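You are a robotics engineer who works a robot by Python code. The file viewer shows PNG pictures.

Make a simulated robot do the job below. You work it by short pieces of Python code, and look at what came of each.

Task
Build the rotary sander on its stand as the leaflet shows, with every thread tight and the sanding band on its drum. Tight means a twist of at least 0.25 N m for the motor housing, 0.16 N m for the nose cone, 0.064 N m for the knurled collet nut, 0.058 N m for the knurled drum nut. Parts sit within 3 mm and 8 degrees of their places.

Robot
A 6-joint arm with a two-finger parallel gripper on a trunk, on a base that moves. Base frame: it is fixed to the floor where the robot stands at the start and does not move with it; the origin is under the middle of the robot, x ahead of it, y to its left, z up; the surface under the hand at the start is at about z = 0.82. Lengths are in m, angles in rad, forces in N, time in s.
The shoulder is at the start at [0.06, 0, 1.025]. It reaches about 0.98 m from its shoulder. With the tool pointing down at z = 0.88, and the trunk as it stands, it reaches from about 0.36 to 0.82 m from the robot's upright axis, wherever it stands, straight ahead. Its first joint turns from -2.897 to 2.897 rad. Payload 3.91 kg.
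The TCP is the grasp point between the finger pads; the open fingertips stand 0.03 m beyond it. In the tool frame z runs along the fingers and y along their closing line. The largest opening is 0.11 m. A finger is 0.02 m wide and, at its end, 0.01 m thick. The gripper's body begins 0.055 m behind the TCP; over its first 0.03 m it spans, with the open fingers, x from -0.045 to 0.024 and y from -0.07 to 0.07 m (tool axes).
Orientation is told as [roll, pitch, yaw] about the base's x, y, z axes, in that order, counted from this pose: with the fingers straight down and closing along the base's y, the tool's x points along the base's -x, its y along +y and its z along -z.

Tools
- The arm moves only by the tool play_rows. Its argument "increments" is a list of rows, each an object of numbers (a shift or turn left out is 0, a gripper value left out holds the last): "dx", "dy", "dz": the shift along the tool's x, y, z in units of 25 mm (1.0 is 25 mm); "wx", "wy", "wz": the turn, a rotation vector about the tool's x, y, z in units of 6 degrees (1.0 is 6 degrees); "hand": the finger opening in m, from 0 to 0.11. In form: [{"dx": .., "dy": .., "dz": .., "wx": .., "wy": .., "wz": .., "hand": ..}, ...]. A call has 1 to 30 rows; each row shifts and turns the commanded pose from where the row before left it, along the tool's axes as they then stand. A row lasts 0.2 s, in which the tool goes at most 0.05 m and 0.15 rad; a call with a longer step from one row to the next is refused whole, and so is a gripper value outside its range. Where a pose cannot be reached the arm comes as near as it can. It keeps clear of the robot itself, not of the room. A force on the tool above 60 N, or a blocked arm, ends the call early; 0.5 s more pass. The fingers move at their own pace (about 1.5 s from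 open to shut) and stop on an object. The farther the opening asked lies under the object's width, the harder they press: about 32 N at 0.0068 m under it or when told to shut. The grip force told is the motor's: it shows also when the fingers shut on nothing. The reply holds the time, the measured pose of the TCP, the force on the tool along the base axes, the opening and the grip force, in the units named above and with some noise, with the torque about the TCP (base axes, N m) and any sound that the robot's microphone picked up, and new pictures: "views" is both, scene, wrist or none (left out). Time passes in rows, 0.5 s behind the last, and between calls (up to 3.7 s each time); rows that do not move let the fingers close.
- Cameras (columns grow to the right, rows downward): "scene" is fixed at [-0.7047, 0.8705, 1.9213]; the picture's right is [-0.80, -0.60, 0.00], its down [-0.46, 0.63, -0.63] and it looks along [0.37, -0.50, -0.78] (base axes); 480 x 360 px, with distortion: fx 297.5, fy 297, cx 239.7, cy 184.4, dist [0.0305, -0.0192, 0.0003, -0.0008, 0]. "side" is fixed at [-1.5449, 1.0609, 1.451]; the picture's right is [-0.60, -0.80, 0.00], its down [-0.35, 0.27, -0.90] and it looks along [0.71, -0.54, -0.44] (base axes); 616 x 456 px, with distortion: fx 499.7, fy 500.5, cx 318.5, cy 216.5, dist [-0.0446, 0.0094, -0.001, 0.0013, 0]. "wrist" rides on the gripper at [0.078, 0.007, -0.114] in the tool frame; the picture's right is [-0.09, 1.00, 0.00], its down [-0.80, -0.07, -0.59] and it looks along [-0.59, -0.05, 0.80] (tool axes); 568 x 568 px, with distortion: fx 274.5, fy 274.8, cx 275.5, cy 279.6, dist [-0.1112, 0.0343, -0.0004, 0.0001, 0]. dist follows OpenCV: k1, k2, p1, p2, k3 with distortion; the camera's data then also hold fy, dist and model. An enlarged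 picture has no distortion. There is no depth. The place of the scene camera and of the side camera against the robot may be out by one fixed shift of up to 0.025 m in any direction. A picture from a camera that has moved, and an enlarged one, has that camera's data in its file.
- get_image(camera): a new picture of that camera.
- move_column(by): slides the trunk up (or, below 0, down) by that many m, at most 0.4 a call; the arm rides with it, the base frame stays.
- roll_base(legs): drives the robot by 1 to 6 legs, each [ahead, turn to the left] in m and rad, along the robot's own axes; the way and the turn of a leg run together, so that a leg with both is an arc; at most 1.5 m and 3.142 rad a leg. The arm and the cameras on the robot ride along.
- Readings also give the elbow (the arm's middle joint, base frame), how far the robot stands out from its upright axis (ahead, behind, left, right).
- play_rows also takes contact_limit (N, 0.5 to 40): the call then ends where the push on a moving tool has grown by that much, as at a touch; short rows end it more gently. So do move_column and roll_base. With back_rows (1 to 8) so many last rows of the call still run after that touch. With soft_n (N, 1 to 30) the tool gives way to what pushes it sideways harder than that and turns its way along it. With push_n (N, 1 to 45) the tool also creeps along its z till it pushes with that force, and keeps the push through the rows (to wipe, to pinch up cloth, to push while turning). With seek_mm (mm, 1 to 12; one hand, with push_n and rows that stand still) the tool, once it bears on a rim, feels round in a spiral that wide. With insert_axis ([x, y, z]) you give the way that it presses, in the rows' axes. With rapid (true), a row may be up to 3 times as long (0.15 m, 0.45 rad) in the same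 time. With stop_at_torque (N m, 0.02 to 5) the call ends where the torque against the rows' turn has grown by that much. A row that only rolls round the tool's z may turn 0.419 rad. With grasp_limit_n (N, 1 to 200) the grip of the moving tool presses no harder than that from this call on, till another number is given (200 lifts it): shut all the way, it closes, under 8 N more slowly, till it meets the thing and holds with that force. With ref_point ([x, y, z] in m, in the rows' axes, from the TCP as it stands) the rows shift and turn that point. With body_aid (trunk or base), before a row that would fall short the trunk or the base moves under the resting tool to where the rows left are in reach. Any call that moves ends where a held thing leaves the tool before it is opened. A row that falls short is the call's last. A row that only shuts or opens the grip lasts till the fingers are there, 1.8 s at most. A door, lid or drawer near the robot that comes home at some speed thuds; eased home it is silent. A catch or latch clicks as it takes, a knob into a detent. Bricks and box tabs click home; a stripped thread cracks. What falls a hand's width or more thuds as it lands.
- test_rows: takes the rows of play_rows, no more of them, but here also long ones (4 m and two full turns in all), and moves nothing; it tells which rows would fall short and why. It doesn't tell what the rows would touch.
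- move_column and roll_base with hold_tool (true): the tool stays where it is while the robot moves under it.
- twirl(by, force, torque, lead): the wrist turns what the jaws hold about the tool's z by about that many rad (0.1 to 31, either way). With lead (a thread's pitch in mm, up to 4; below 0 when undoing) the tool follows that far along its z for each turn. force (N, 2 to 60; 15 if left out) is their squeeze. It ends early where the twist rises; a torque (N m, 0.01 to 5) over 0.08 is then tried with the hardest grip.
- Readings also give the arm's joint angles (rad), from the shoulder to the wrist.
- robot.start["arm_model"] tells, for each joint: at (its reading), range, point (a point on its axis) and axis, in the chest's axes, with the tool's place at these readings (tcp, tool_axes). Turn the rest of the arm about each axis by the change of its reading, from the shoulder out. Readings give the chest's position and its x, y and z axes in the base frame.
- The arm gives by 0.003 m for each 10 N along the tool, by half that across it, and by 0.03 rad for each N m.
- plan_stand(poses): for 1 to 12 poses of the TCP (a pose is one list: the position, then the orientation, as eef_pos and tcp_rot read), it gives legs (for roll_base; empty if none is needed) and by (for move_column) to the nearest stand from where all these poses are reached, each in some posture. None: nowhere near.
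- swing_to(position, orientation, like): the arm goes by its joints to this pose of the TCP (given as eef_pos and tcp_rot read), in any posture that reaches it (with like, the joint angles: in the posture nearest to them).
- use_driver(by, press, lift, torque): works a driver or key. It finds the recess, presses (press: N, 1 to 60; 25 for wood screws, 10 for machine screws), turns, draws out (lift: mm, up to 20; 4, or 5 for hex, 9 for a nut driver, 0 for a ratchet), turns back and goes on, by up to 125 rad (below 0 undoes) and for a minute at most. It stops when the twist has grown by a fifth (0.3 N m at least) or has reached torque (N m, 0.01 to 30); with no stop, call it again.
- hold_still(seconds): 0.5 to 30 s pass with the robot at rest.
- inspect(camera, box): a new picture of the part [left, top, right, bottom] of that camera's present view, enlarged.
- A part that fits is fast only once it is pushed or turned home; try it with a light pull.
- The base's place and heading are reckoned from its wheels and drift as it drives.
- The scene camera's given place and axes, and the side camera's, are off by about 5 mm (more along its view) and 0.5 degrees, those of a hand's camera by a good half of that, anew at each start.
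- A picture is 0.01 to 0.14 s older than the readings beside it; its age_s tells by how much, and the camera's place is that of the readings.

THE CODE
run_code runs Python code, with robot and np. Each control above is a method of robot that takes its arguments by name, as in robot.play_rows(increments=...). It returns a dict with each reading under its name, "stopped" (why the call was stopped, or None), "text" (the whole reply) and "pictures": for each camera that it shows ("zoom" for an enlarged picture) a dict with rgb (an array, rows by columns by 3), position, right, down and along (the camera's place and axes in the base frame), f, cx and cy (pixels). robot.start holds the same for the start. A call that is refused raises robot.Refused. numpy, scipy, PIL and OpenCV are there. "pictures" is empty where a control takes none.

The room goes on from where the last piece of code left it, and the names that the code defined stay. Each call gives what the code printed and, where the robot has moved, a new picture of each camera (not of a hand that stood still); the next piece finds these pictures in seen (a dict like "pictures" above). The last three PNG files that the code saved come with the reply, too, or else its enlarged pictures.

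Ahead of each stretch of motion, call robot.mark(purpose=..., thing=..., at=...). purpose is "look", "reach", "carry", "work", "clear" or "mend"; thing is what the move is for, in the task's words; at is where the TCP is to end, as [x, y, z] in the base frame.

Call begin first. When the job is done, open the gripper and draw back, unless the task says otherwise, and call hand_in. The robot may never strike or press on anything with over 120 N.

Request:
begin()

```text
The code runs in /workdir/runs/start0.
time: 0.0
eef_pos: [0.3317, 0.2725, 1.079]
tcp_rot: [0.0, -0.001, -0.001]
wrist_force: [-1.0, 0.5, 0.4]
ft_torque: [0.01, 0.03, 0.01]
finger_gap: 0.1104
grip_force: 0.1
joint angles: [-0.787, 0.007, 0.0, 2.054, 0.0, 1.08, 0.787]
elbow: [0.0864, 0.0278, 1.4244]
trunk travel left (down, up): [-0.45, 0.16]
robot x, y, heading: [0.0005, -0.0013, 0.003]
stands out: [0.388, 0.26, 0.343, 0.263]
chest position: [0.0, -0.0004, 1.0244]
chest axes: [[1.0, 0.0, 0.0], [0.0, 1.0, 0.0], [0.0, 0.0, 1.0]]
at 0 s; pictures: scene, wrist, side
```

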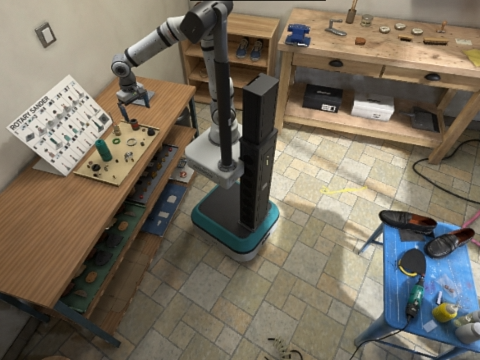

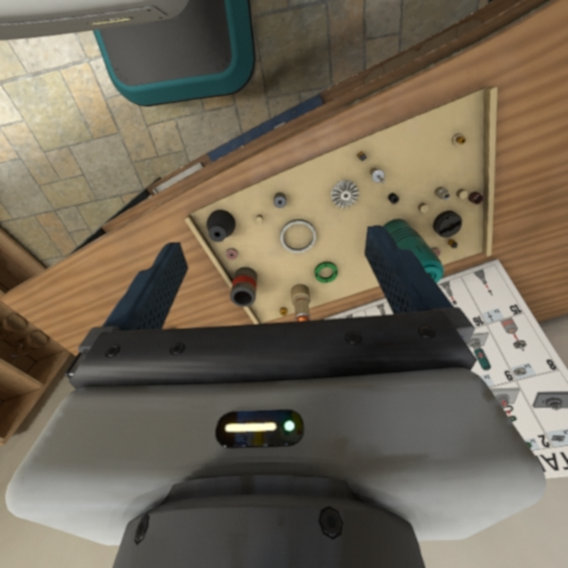

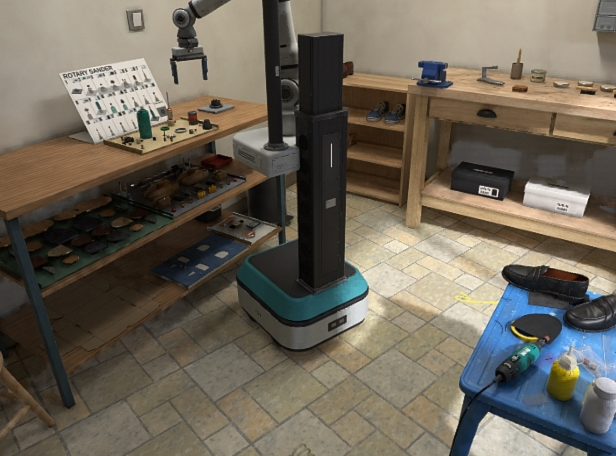

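```python
import pprint
print({k:(v if k!='pictures' else None) for k,v in robot.start.items()})
for k,p in robot.start['pictures'].items():
    print(k,{a:b for a,b in p.items() if a!='rgb'})
from PIL import Image
def sv(r,name):
    p=r['pictures']['zoom']; Image.fromarray(p['rgb']).save(name); print(name,p['rgb'].shape,{a:b for a,b in p.items() if a!='rgb'}); return p
a=sv(robot.inspect(camera='scene',box=[5,70,120,180]),'a.png')
b=sv(robot.inspect(camera='side',box=[55,50,175,145]),'b.png')
c=sv(robot.inspect(camera='side',box=[100,85,240,160]),'c.png')
```

```text
{'stopped': None, 'text': 'time: 0.0\neef_pos: [0.3317, 0.2725, 1.079]\ntcp_rot: [0.0, -0.001, -0.001]\nwrist_force: [-1.0, 0.5, 0.4]\nft_torque: [0.01, 0.03, 0.01]\nfinger_gap: 0.1104\ngrip_force: 0.1\njoint angles: [-0.787, 0.007, 0.0, 2.054, 0.0, 1.08, 0.787]\nelbow: [0.0864, 0.0278, 1.4244]\ntrunk travel left (down, up): [-0.45, 0.16]\nrobot x, y, heading: [0.0005, -0.0013, 0.003]\nstands out: [0.388, 0.26, 0.343, 0.263]\nchest position: [0.0, -0.0004, 1.0244]\nchest axes: [[1.0, 0.0, 0.0], [0.0, 1.0, 0.0], [0.0, 0.0, 1.0]]', 'time': 0.0, 'eef_pos': [0.3317, 0.2725, 1.079], 'tcp_rot': [0.0, -0.001, -0.001], 'wrist_force': [-1.0, 0.5, 0.4], 'ft_torque': [0.01, 0.03, 0.01], 'finger_gap': 0.1104, 'grip_force': 0.1, 'joint angles': [-0.787, 0.007, 0.0, 2.054, 0.0, 1.08, 0.787], 'elbow': [0.0864, 0.0278, 1.4244], 'trunk travel left (down, up)': [-0.45, 0.16], 'robot x, y, heading': [0.0005, -0.0013, 0.003], 'stands out': [0.388, 0.26, 0.343, 0.263], 'chest position': [0.0, -0.0004, 1.0244], 'chest axes': [[1.0, 0.0, 0.0], [0.0, 1.0, 0.0], [0.0, 0.0, 1.0]], 'pictures': None, 'arm_model': {'at': [-0.78697, 0.0075, 0.0, 2.05425, 0.0, 1.07984, 0.78697], 'range': [[-2.86234, 2.86234], [-1.46608, 2.05949], [0.0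, 0.0], [0.03491, 2.56563], [-2.86234, 2.86234], [-2.00713, 2.00713], [-3.00197, 3.00197]], 'point': [[0.06, 0.0, -0.1598], [0.06, 0.0, 0.0002], [0.0606, 0.0006, 0.1202], [0.0888, 0.0288, 0.3999], [0.1751, 0.1154, 0.3774], [0.3317, 0.2726, 0.2587], [0.3317, 0.2726, 0.1887]], 'axis': [[0.0, 0.0, -1.0], [-0.7082, 0.706, 0.0], [0.0, 0.0, 0.0], [-0.7082, 0.706, 0.0], [0.6226, 0.6246, -0.4715], [-0.7082, 0.706, 0.0], [0.0, 0.0, -1.0]], 'slides': [False, False, False, False, False, False, False], 'tcp': [0.3317, 0.2726, 0.0537], 'tool_axes': [[-1.0, 0.0, 0.0], [0.0, 1.0, 0.0], [0.0, 0.0, -1.0]]}}
scene {'position': array([-0.7047,  0.8705,  1.9213]), 'right': array([-0.8036, -0.5952,  0.    ]), 'down': array([-0.4646,  0.6272, -0.6251]), 'along': array([ 0.3721, -0.5023, -0.7806]), 'f': 297.5, 'cx': 239.7, 'cy': 184.4, 'fy': 297.0, 'dist': array([ 0.0305, -0.0192,  0.0003, -0.0008,  0.    ]), 'model': 'radial', 'age_s': 0.091}
wrist {'position': array([0.2548, 0.2815, 1.192 ]), 'right': array([ 0.0879,  0.9961, -0.    ]), 'down': array([ 0.8017, -0.0706,  0.5936]), 'along': array([ 0.5912, -0.0521, -0.8048]), 'f': 274.5, 'cx': 275.5, 'cy': 279.6, 'fy': 274.8, 'dist': array([-1.112e-01,  3.430e-02, -4.000e-04,  1.000e-04,  0.000e+00]), 'model': 'radial', 'age_s': 0.028}
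side {'position': array([-1.5449,  1.0609,  1.451 ]), 'right': array([-0.604, -0.797,  0.   ]), 'down': array([-0.3533,  0.2677, -0.8964]), 'along': array([ 0.7144, -0.5414, -0.4432]), 'f': 499.7, 'cx': 318.5, 'cy': 216.5, 'fy': 500.5, 'dist': array([-0.0446,  0.0094, -0.001 ,  0.0013,  0.    ]), 'model': 'radial', 'age_s': 0.052}
a.png (358, 480, 3) {'position': array([-0.7047,  0.8705,  1.9213]), 'right': array([-0.8036, -0.5952,  0.    ]), 'down': array([-0.4646,  0.6272, -0.6251]), 'along': array([ 0.3721, -0.5023, -0.7806]), 'f': 975.8, 'cx': 804.1, 'cy': 372.8, 'age_s': 0.091}
b.png (456, 616, 3) {'position': array([-1.5449,  1.0609,  1.451 ]), 'right': array([-0.604, -0.797,  0.   ]), 'down': array([-0.3533,  0.2677, -0.8964]), 'along': array([ 0.7144, -0.5414, -0.4432]), 'f': 2341.0, 'cx': 1274.4, 'cy': 791.3, 'age_s': 0.052}
c.png (456, 616, 3) {'position': array([-1.5449,  1.0609,  1.451 ]), 'right': array([-0.604, -0.797,  0.   ]), 'down': array([-0.3533,  0.2677, -0.8964]), 'along': array([ 0.7144, -0.5414, -0.4432]), 'f': 2157.6, 'cx': 955.4, 'cy': 636.2, 'age_s': 0.052}
at 0 s; pictures: a.png, b.png, c.png
```

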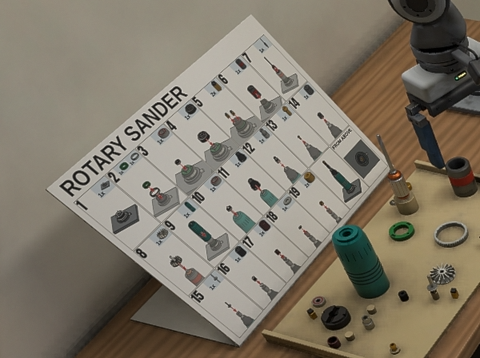

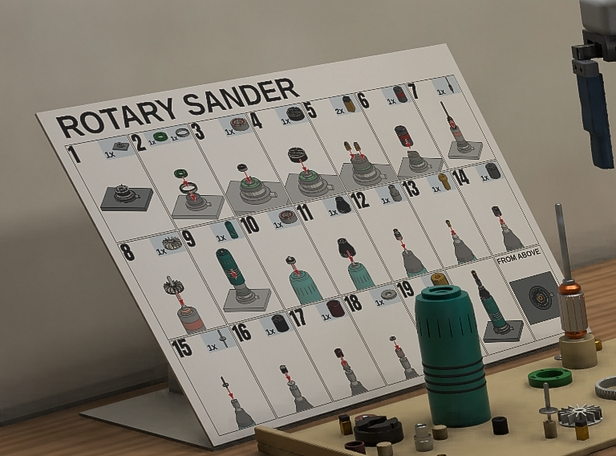

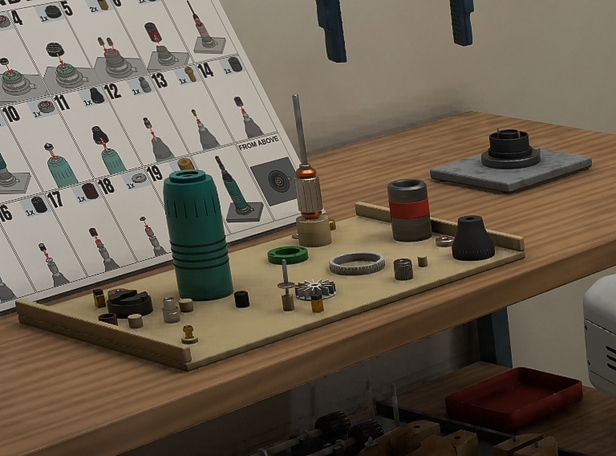

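```python
import cv2
def zoom(cam,box,name=None,up=1):
    r=robot.inspect(camera=cam,box=[int(v) for v in box]); p=r['pictures']['zoom']
    if name:
        im=Image.fromarray(p['rgb'])
        if up!=1: im=im.resize((int(im.width*up),int(im.height*up)),Image.LANCZOS)
        im.save(name)
    return p
a=zoom('side',[60,65,125,113],'a.png',2)
b=zoom('side',[105,58,170,106],'b.png',2)
c=zoom('side',[80,95,160,145],'c.png',2)
print(a['f'],b['f'],c['f'])
```

```text
4556.6 4598.4 3739.6
at 0 s; pictures: a.png, b.png, c.png
```

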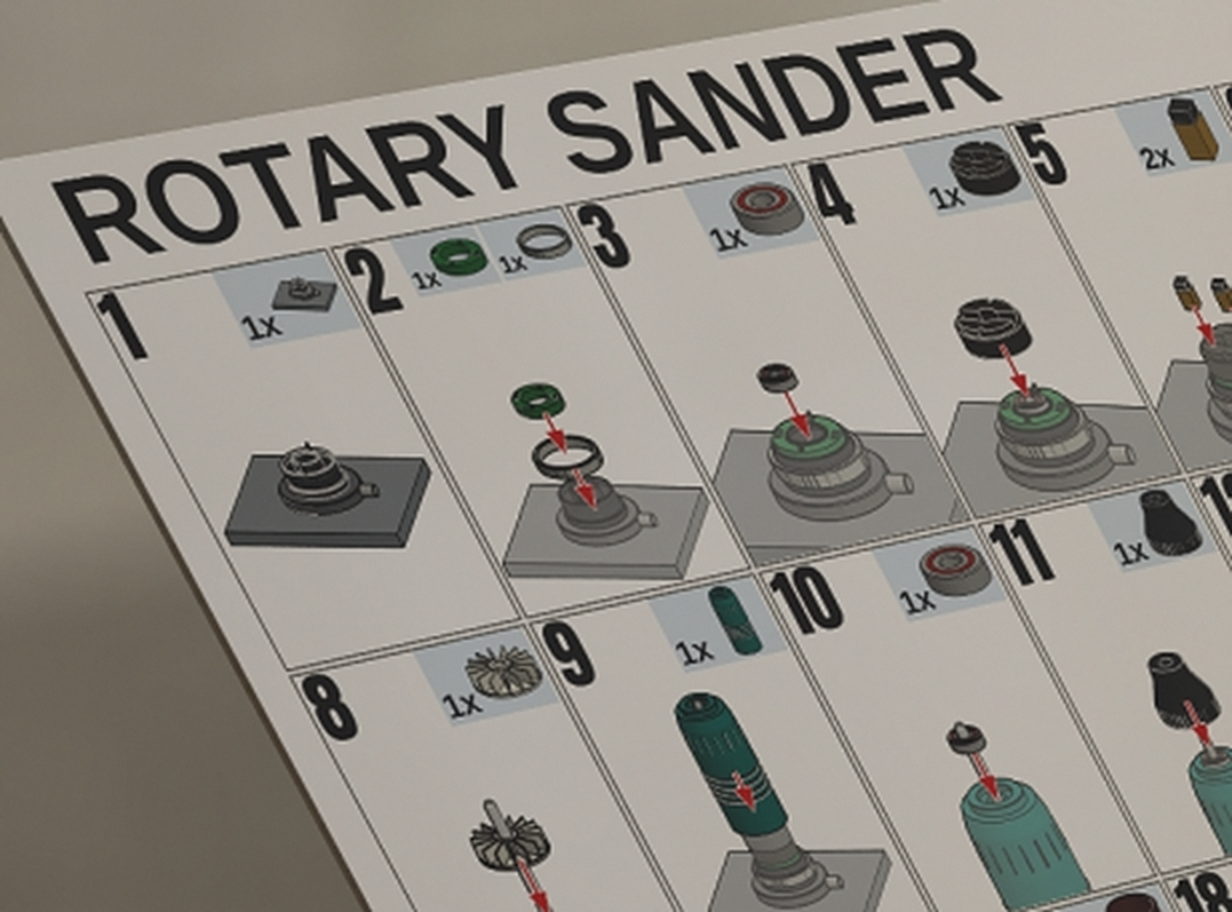

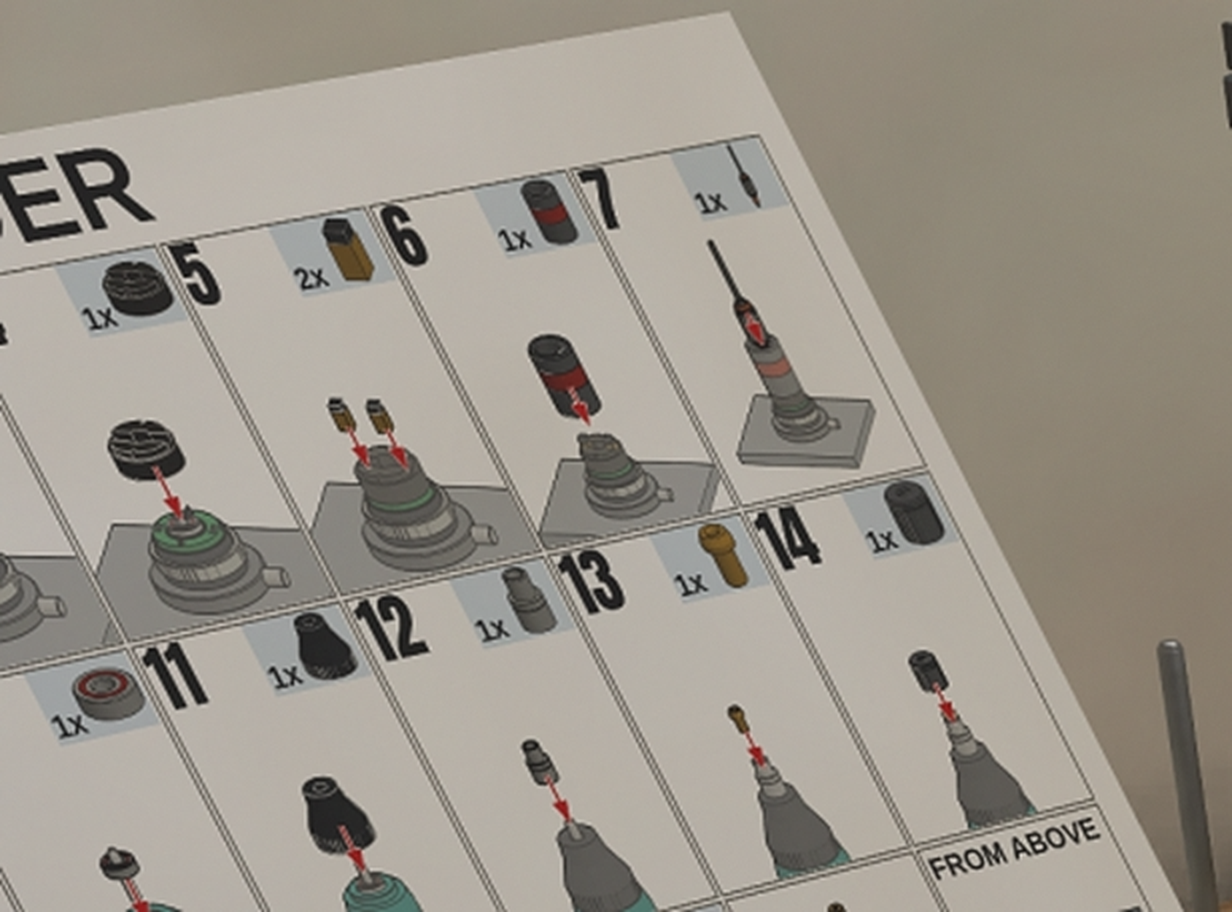

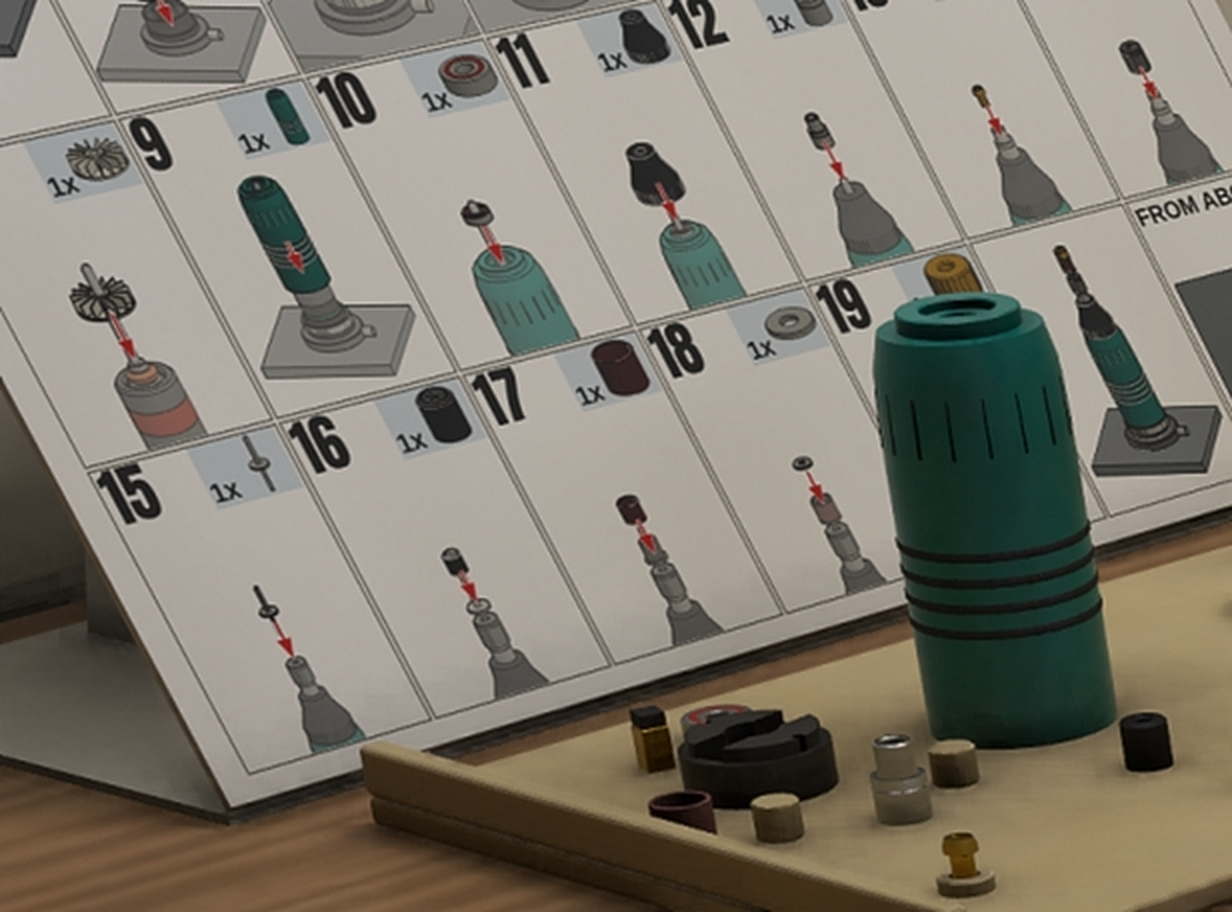

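```python
a=zoom('wrist',[190,170,350,330],'a.png',2)
b=zoom('wrist',[330,110,500,280],'b.png',2)
c=zoom('side',[190,90,240,127],'c.png',2)
```

```text
at 0 s; pictures: a.png, b.png, c.png
```

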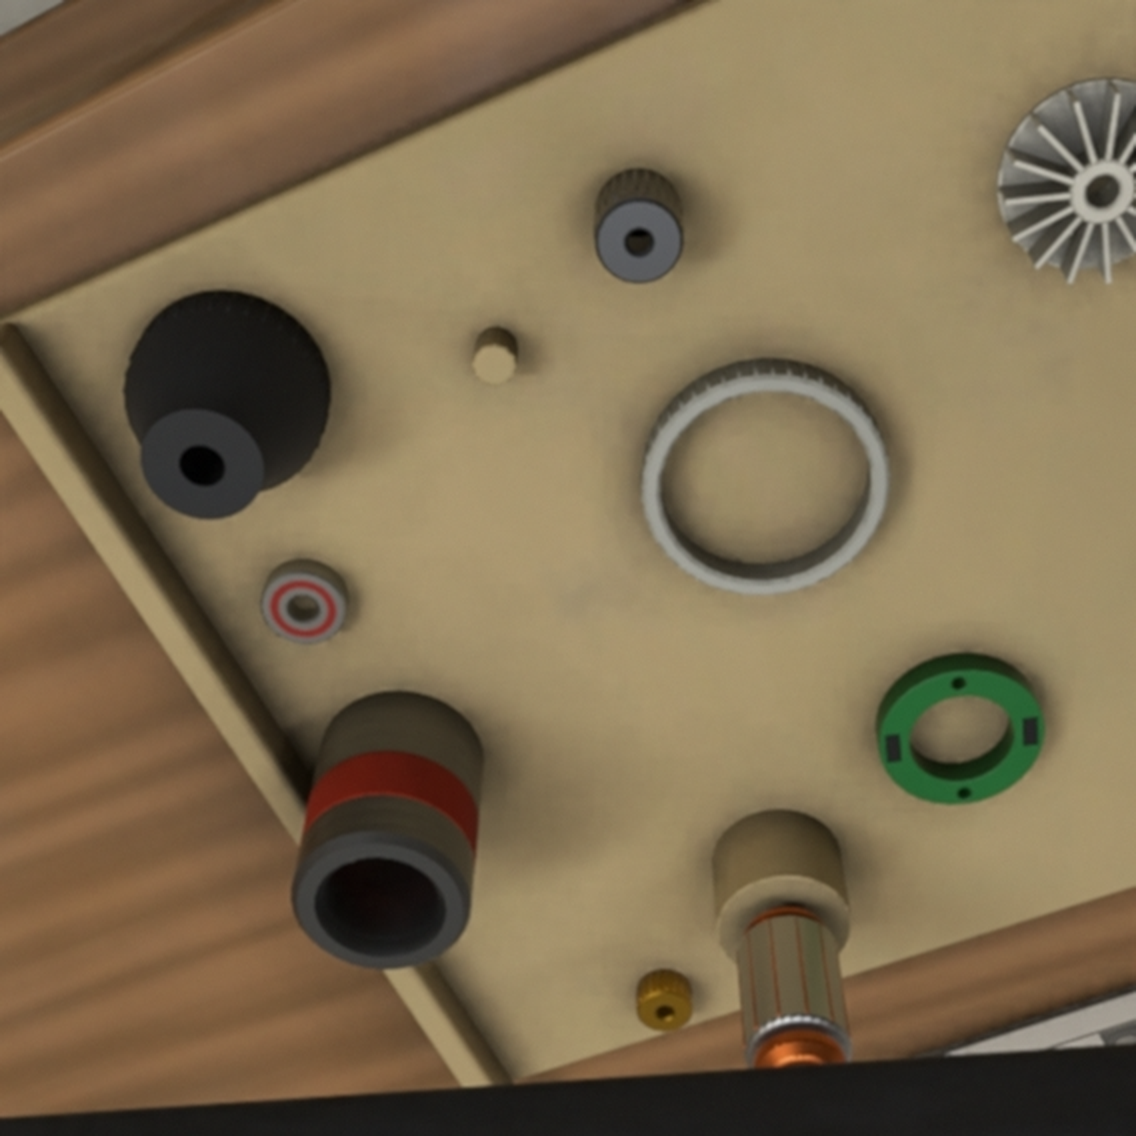

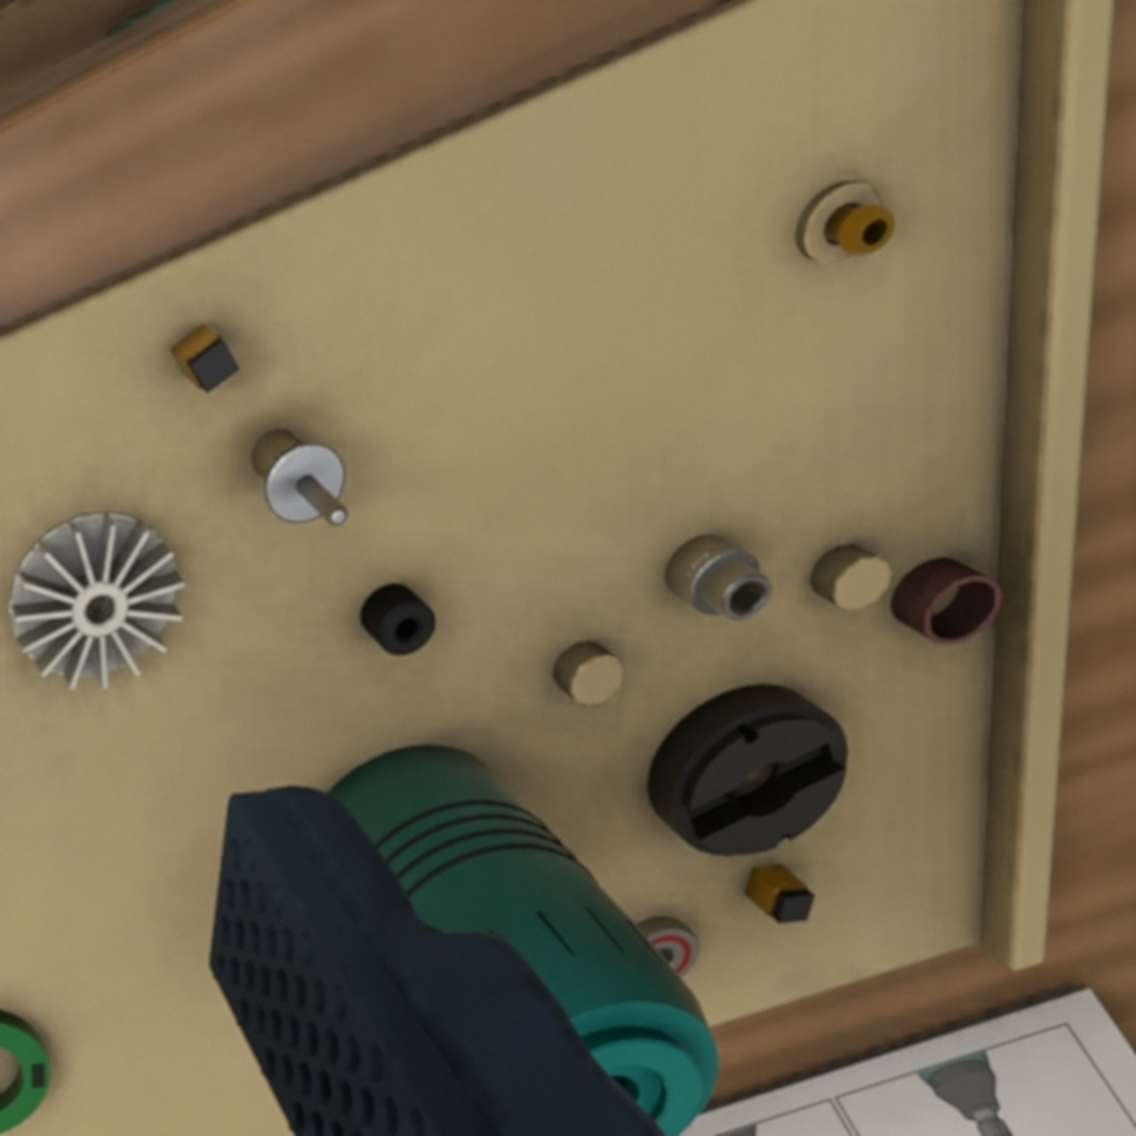

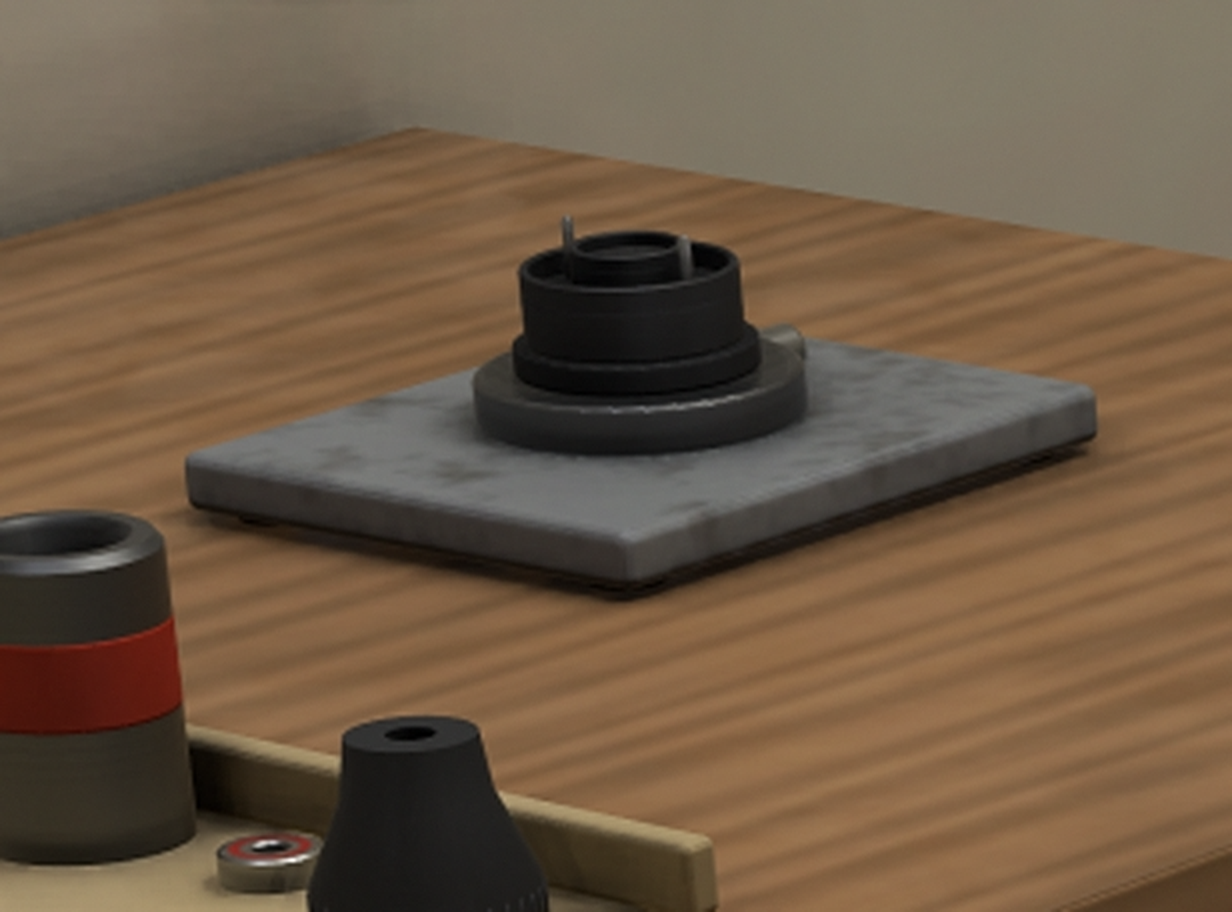

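```python
a=zoom('scene',[70,135,130,190],'a.png',2.5)
b=zoom('scene',[105,108,165,160],'b.png',2.5)
c=zoom('side',[105,125,165,158],'c.png',2)
```

```text
at 0 s; pictures: a.png, b.png, c.png
```

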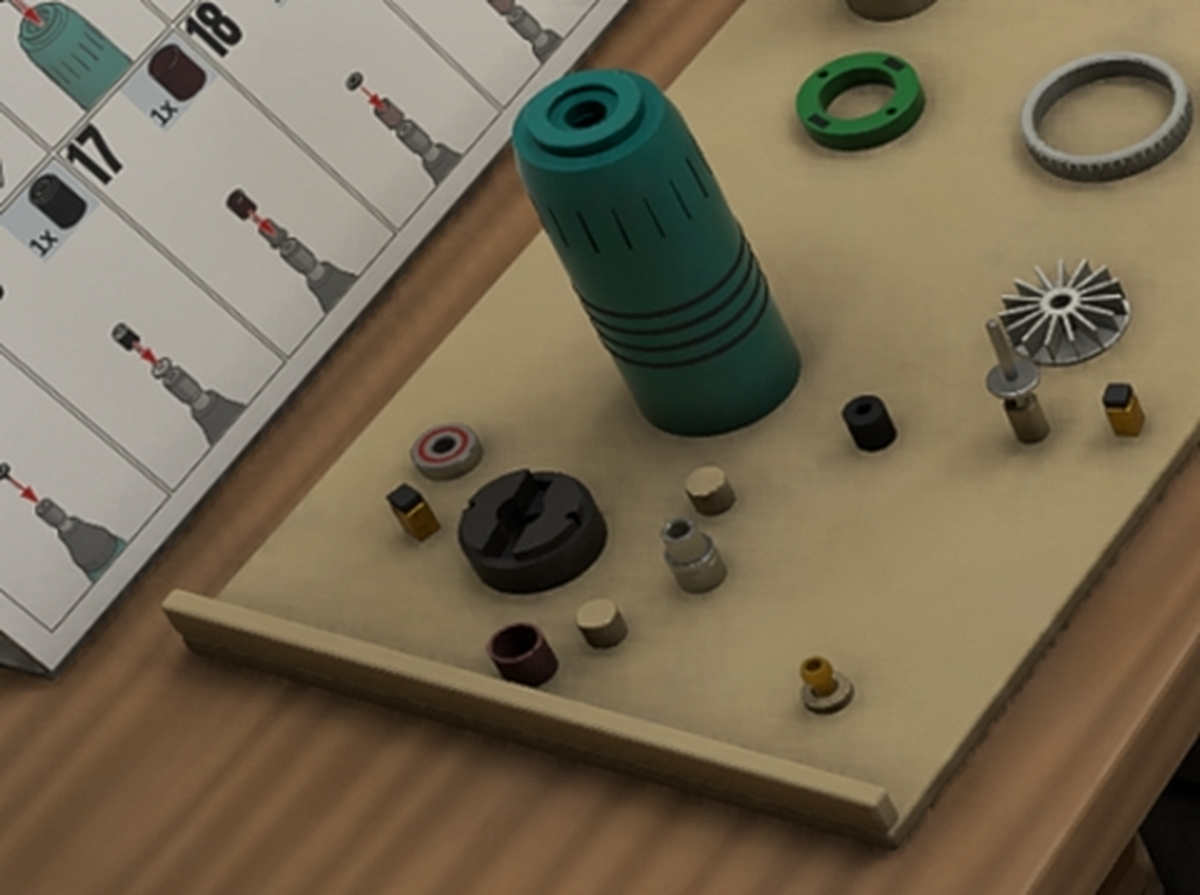

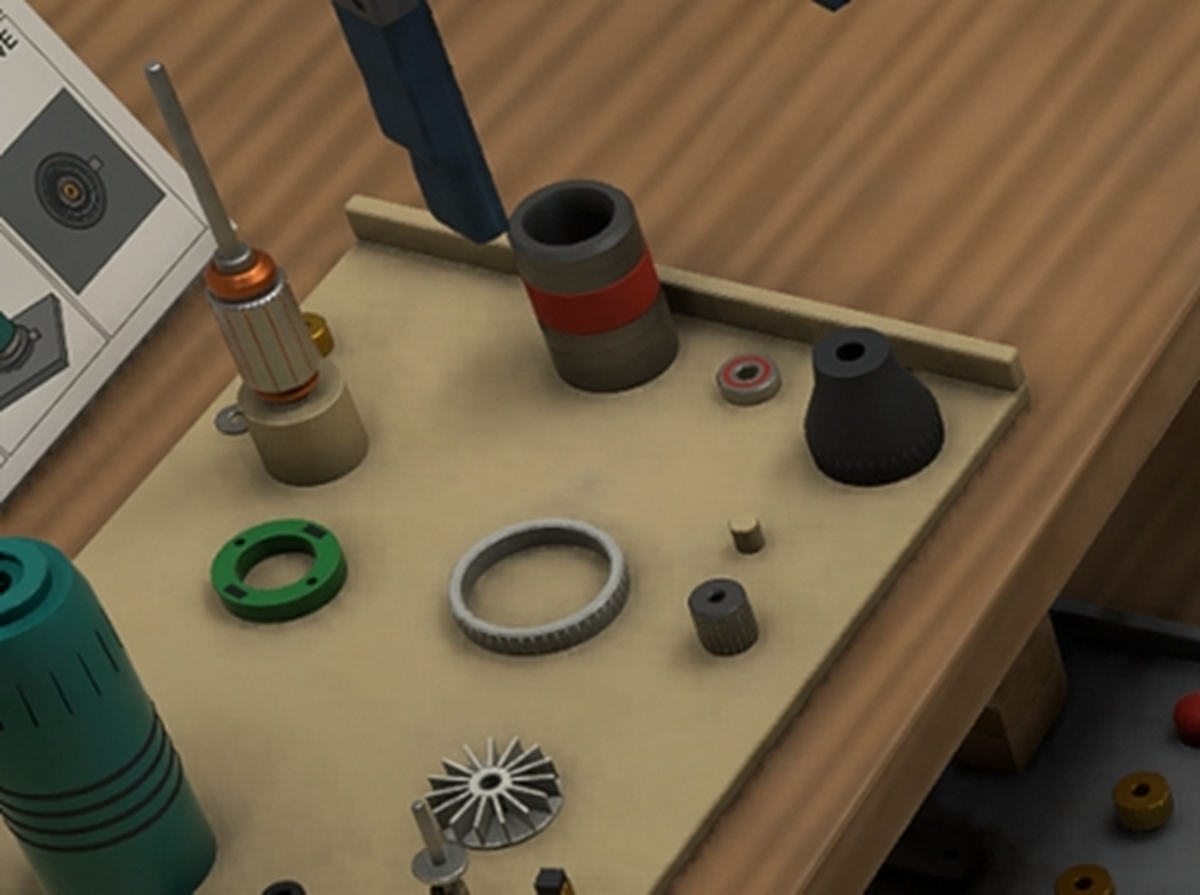

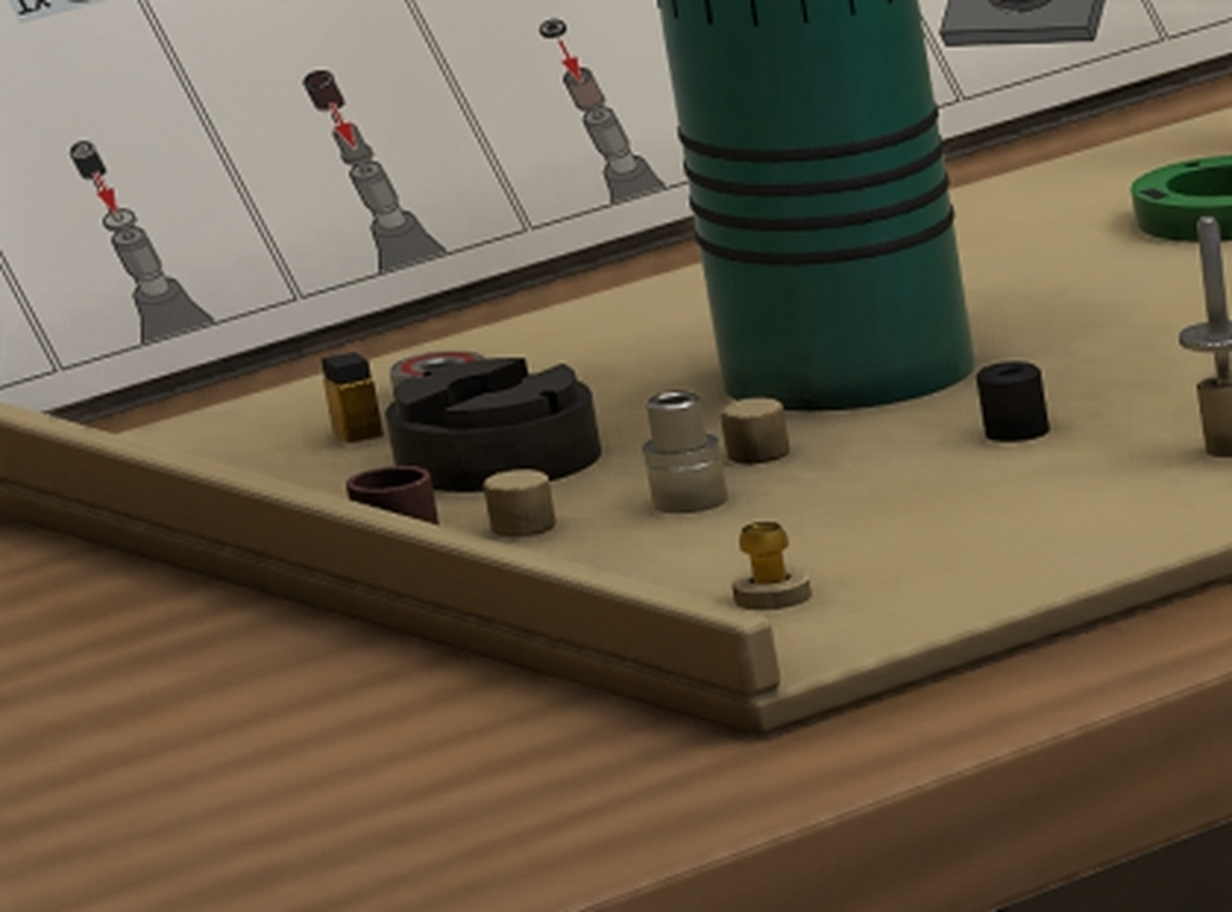

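```python
for i in range(4):
    r=robot.get_image(camera='wrist')
    p=r['pictures']['wrist']
    print({k:v for k,v in r.items() if k not in('pictures','text')})
    print(p['position'],p['right'],p['down'],p['along'])
r=robot.inspect(camera='wrist',box=[200,200,300,300])
print(r['text']); print({a:b for a,b in r['pictures']['zoom'].items() if a!='rgb'})
import os; print(os.listdir('.'))
```

```text
{'stopped': None, 'taken': ''}
[0.2548 0.2815 1.192 ] [ 0.0879  0.9961 -0.    ] [ 0.8017 -0.0706  0.5936] [ 0.5912 -0.0521 -0.8048]
{'stopped': None, 'taken': ''}
[0.2548 0.2815 1.192 ] [ 0.0879  0.9961 -0.    ] [ 0.8017 -0.0706  0.5936] [ 0.5912 -0.0521 -0.8048]
{'stopped': None, 'taken': ''}
[0.2548 0.2815 1.192 ] [ 0.0879  0.9961 -0.    ] [ 0.8017 -0.0706  0.5936] [ 0.5912 -0.0521 -0.8048]
{'stopped': None, 'taken': ''}
[0.2548 0.2815 1.192 ] [ 0.0879  0.9961 -0.    ] [ 0.8017 -0.0706  0.5936] [ 0.5912 -0.0521 -0.8048]
5.59 times; it has an f, cx and cy of its own
{'position': array([0.2548, 0.2815, 1.192 ]), 'right': array([ 0.0879,  0.9961, -0.    ]), 'down': array([ 0.8017, -0.0706,  0.5936]), 'along': array([ 0.5912, -0.0521, -0.8048]), 'f': 1535.0, 'cx': 429.6, 'cy': 452.7, 'age_s': 0.028}
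['now.json', '.link', '.new', 'a.png', '.mark', 'c.png', '.shown', 'printed.txt', 'pics', 'b.png']
at 0 s; pictures: 018_zoom.png
```

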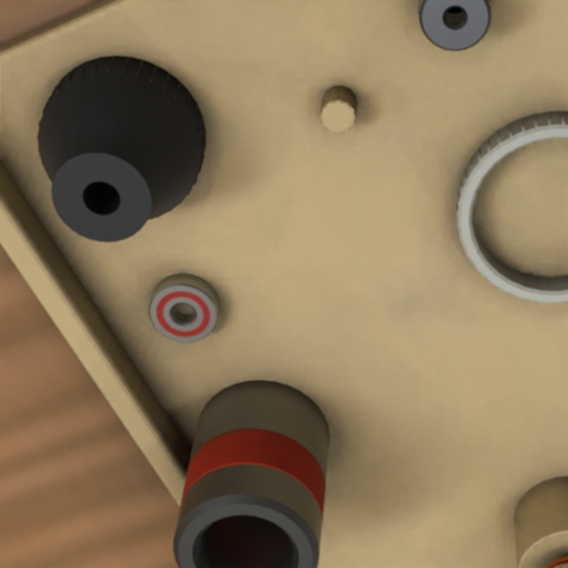

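```python
fa=zoom('wrist',[90,225,210,345],'a.png',2)
fb=zoom('wrist',[345,210,465,330],'b.png',2)
fc=zoom('side',[150,25,230,90],'c.png',2)
```

```text
at 0 s; pictures: a.png, b.png, c.png
```

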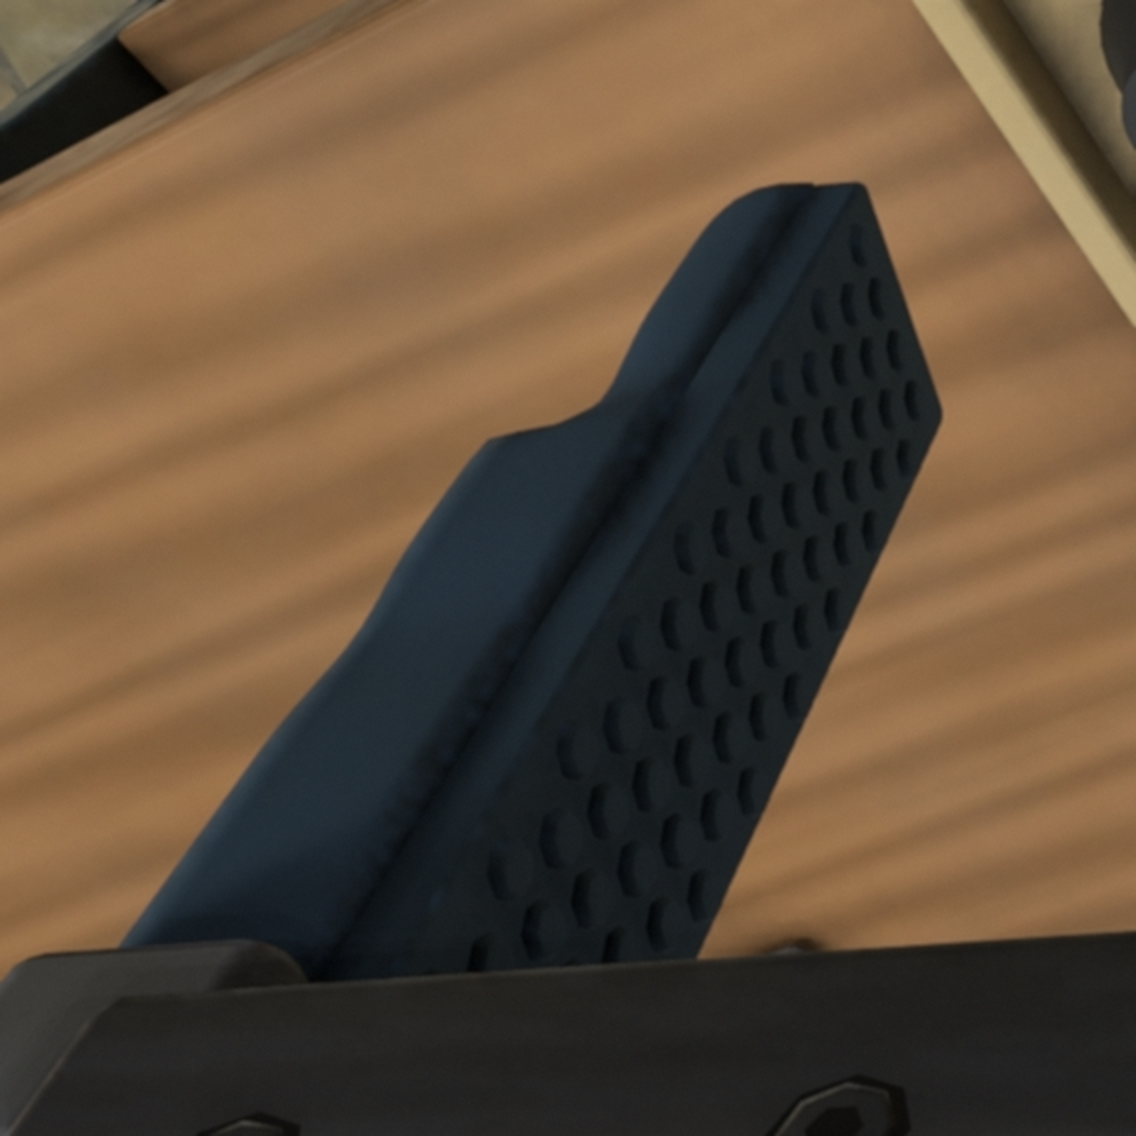

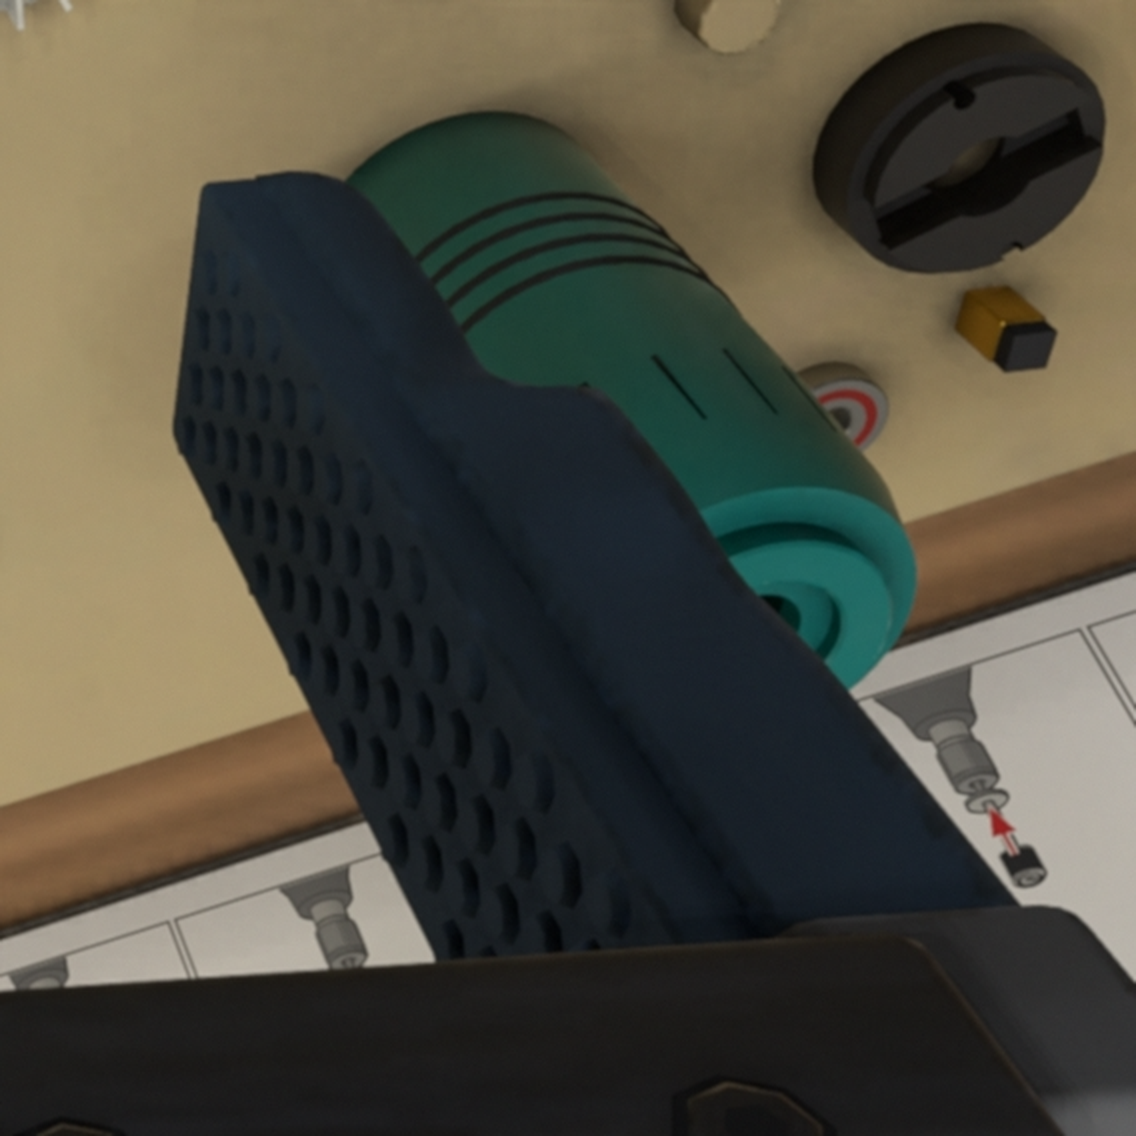

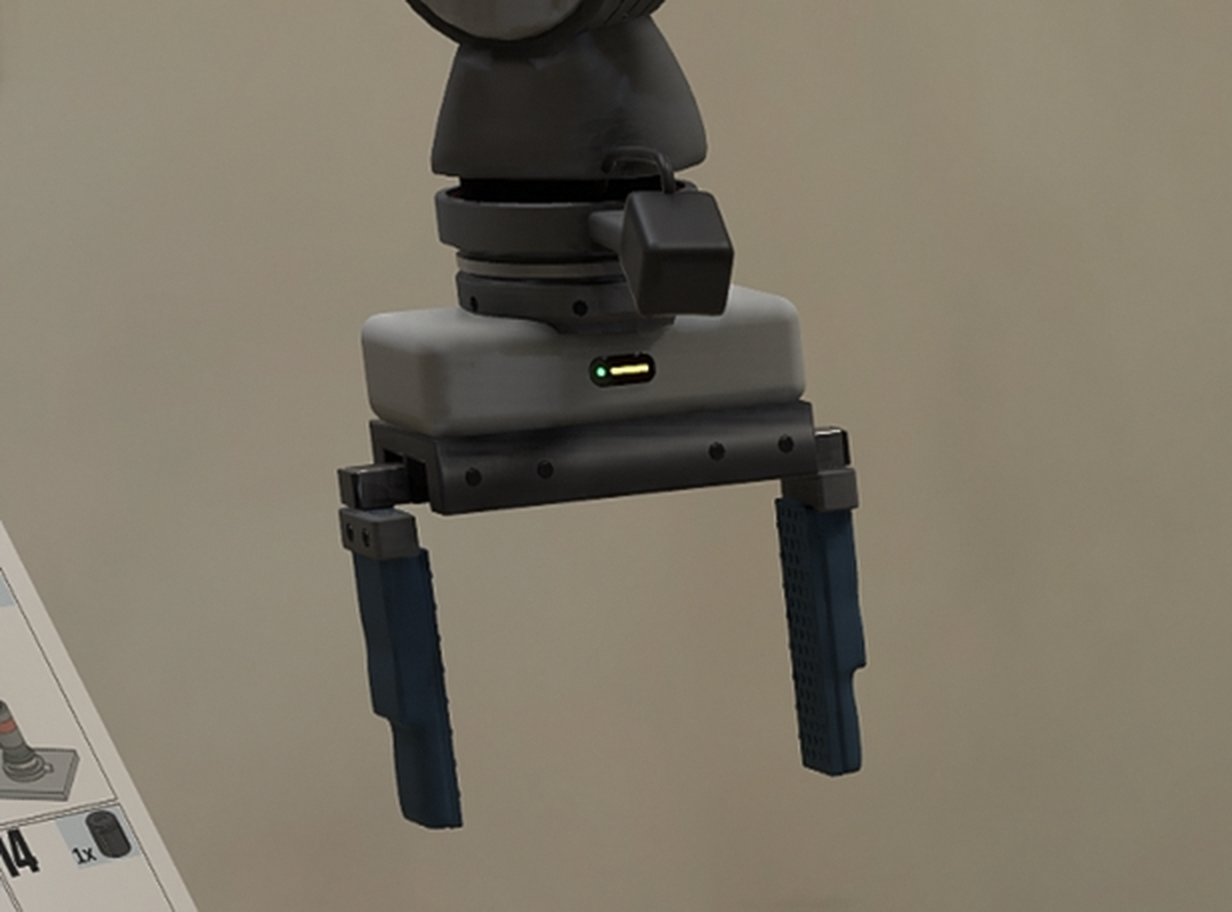

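```python
from scipy.spatial.transform import Rotation as Rot
from scipy.optimize import least_squares
np.set_printoptions(precision=4,suppress=True,linewidth=150)
R0=np.diag([-1.,1,-1])
def Rtool(rpy): return Rot.from_euler('xyz',rpy).as_matrix()@R0
def camR(p): 
    M=np.stack([p['right'],p['down'],p['along']],1); u,s,vt=np.linalg.svd(M); return u@vt
def ray(p,uv):
    u,v=uv
    if p.get('dist') is not None:
        K=np.array([[p['f'],0,p['cx']],[0,p['fy'],p['cy']],[0,0,1]])
        x,y=cv2.undistortPointsIter(np.array([[[u,v]]],float),K,p['dist'],None,None,(3,50,1e-9))[0,0]
    else: x,y=(u-p['cx'])/p['f'],(v-p['cy'])/p.get('fy',p['f'])
    d=camR(p)@np.array([x,y,1.]); return d/np.linalg.norm(d)
def proj(p,X):
    X=np.asarray(X,float); c=(X-p['position'])@camR(p); x=c[...,0]/c[...,2]; y=c[...,1]/c[...,2]
    if p.get('dist') is not None:
        k1,k2,p1,p2,k3=p['dist']; r2=x*x+y*y; g=1+k1*r2+k2*r2**2+k3*r2**3
        x,y=x*g+2*p1*x*y+p2*(r2+2*x*x), y*g+p1*(r2+2*y*y)+2*p2*x*y
    return np.stack([p['f']*x+p['cx'],p.get('fy',p['f'])*y+p['cy']],-1)
def onz(p,uv,z):
    d=ray(p,uv); return p['position']+d*(z-p['position'][2])/d[2]
def tri(obs):
    A=np.zeros((3,3));b=np.zeros(3)
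    for p,uv in obs:
        d=ray(p,uv);M=np.eye(3)-np.outer(d,d);A+=M;b+=M@p['position']
    X=np.linalg.solve(A,b)
    return X,[round(1000*np.linalg.norm(np.cross(X-p['position'],ray(p,uv))),1) for p,uv in obs]
def U(u,v,up=2): return ((u+.5)/up-.5,(v+.5)/up-.5)
T0=np.array(robot.start['eef_pos']); Rt0=Rtool(robot.start['tcp_rot'])
for nm,p,uv in [('L+x',fa,U(863,183)),('L-x',fa,U(943,416)),('R+x',fb,U(203,185)),('R-x',fb,U(173,438))]:
    X=onz(p,uv,T0[2]-0.03); print(nm,Rt0.T@(X-T0))
print(Rt0.T@(fa['position']-T0), Rt0.T@camR(fa))
# rough places
w1=zoom('wrist',[190,170,350,330]); w2=zoom('wrist',[330,110,500,280])
s1=zoom('scene',[70,135,130,190]); s2=zoom('scene',[105,108,165,160])
d1=zoom('side',[105,125,165,158]); d2=zoom('side',[190,90,240,127])
V=lambda u,v:U(u,v,2.5)
print('nose top',tri([(w1,U(202,465)),(s2,V(850,351)),(d2,U(411,733))]))
print('bearing1',tri([(w1,U(303,608)),(s2,V(747,373)),(d2,U(268,847))]))
print('stator',tri([(w1,U(381,905)),(s2,V(570,214))]))
print('colletnut',tri([(w1,U(639,241)),(s2,V(715,597))]))
print('fan',tri([(w2,U(100,609)),(s2,V(489,781))]))
print('drum',tri([(w2,U(406,627)),(s1,V(864,408)),(d1,U(1009,371))]))
print('spindle',tri([(w2,U(745,597)),(s1,V(679,530)),(d1,U(672,400))]))
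print('collet',tri([(w2,U(874,231)),(s1,V(815,666)),(d1,U(763,527))]))
print('mandrel',tri([(w2,U(338,516)),(s1,V(993,324)),(d1,U(1207,219))]))
print('band',tri([(w2,U(962,609)),(s1,V(517,642)),(d1,U(389,480))]))
```

```text
L+x [ 0.0046 -0.0546  0.03  ]
L-x [-0.0143 -0.0545  0.03  ]
R+x [0.0052 0.0556 0.03  ]
R-x [-0.014   0.0557  0.03  ]
[ 0.0768  0.0089 -0.1131] [[-0.0868 -0.8024 -0.5905]
 [ 0.9962 -0.0699 -0.0515]
 [ 0.0001 -0.5927  0.8054]]
nose top (array([0.4009, 0.1857, 0.8805]), [np.float64(9.9), np.float64(8.6), np.float64(1.3)])
bearing1 (array([0.4495, 0.1925, 0.8514]), [np.float64(9.0), np.float64(8.2), np.float64(1.2)])
stator (array([0.4677, 0.218 , 0.9271]), [np.float64(5.7), np.float64(5.7)])
colletnut (array([0.3732, 0.2706, 0.8611]), [np.float64(7.6), np.float64(7.6)])
fan (array([0.3748, 0.3559, 0.8534]), [np.float64(5.8), np.float64(5.8)])
drum (array([0.3856, 0.4218, 0.8534]), [np.float64(3.8), np.float64(5.7), np.float64(2.3)])
spindle (array([0.3836, 0.4881, 0.8597]), [np.float64(2.7), np.float64(5.3), np.float64(3.1)])
collet (array([0.318 , 0.4953, 0.852 ]), [np.float64(3.9), np.float64(6.2), np.float64(2.6)])
mandrel (array([0.3495, 0.391 , 0.887 ]), [np.float64(4.8), np.float64(6.5), np.float64(1.9)])
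band (array([0.3942, 0.5405, 0.8507]), [np.float64(2.2), np.float64(4.9), np.float64(3.4)])
at 0 s; pictures: 025_zoom.png, 026_zoom.png, 027_zoom.png
```

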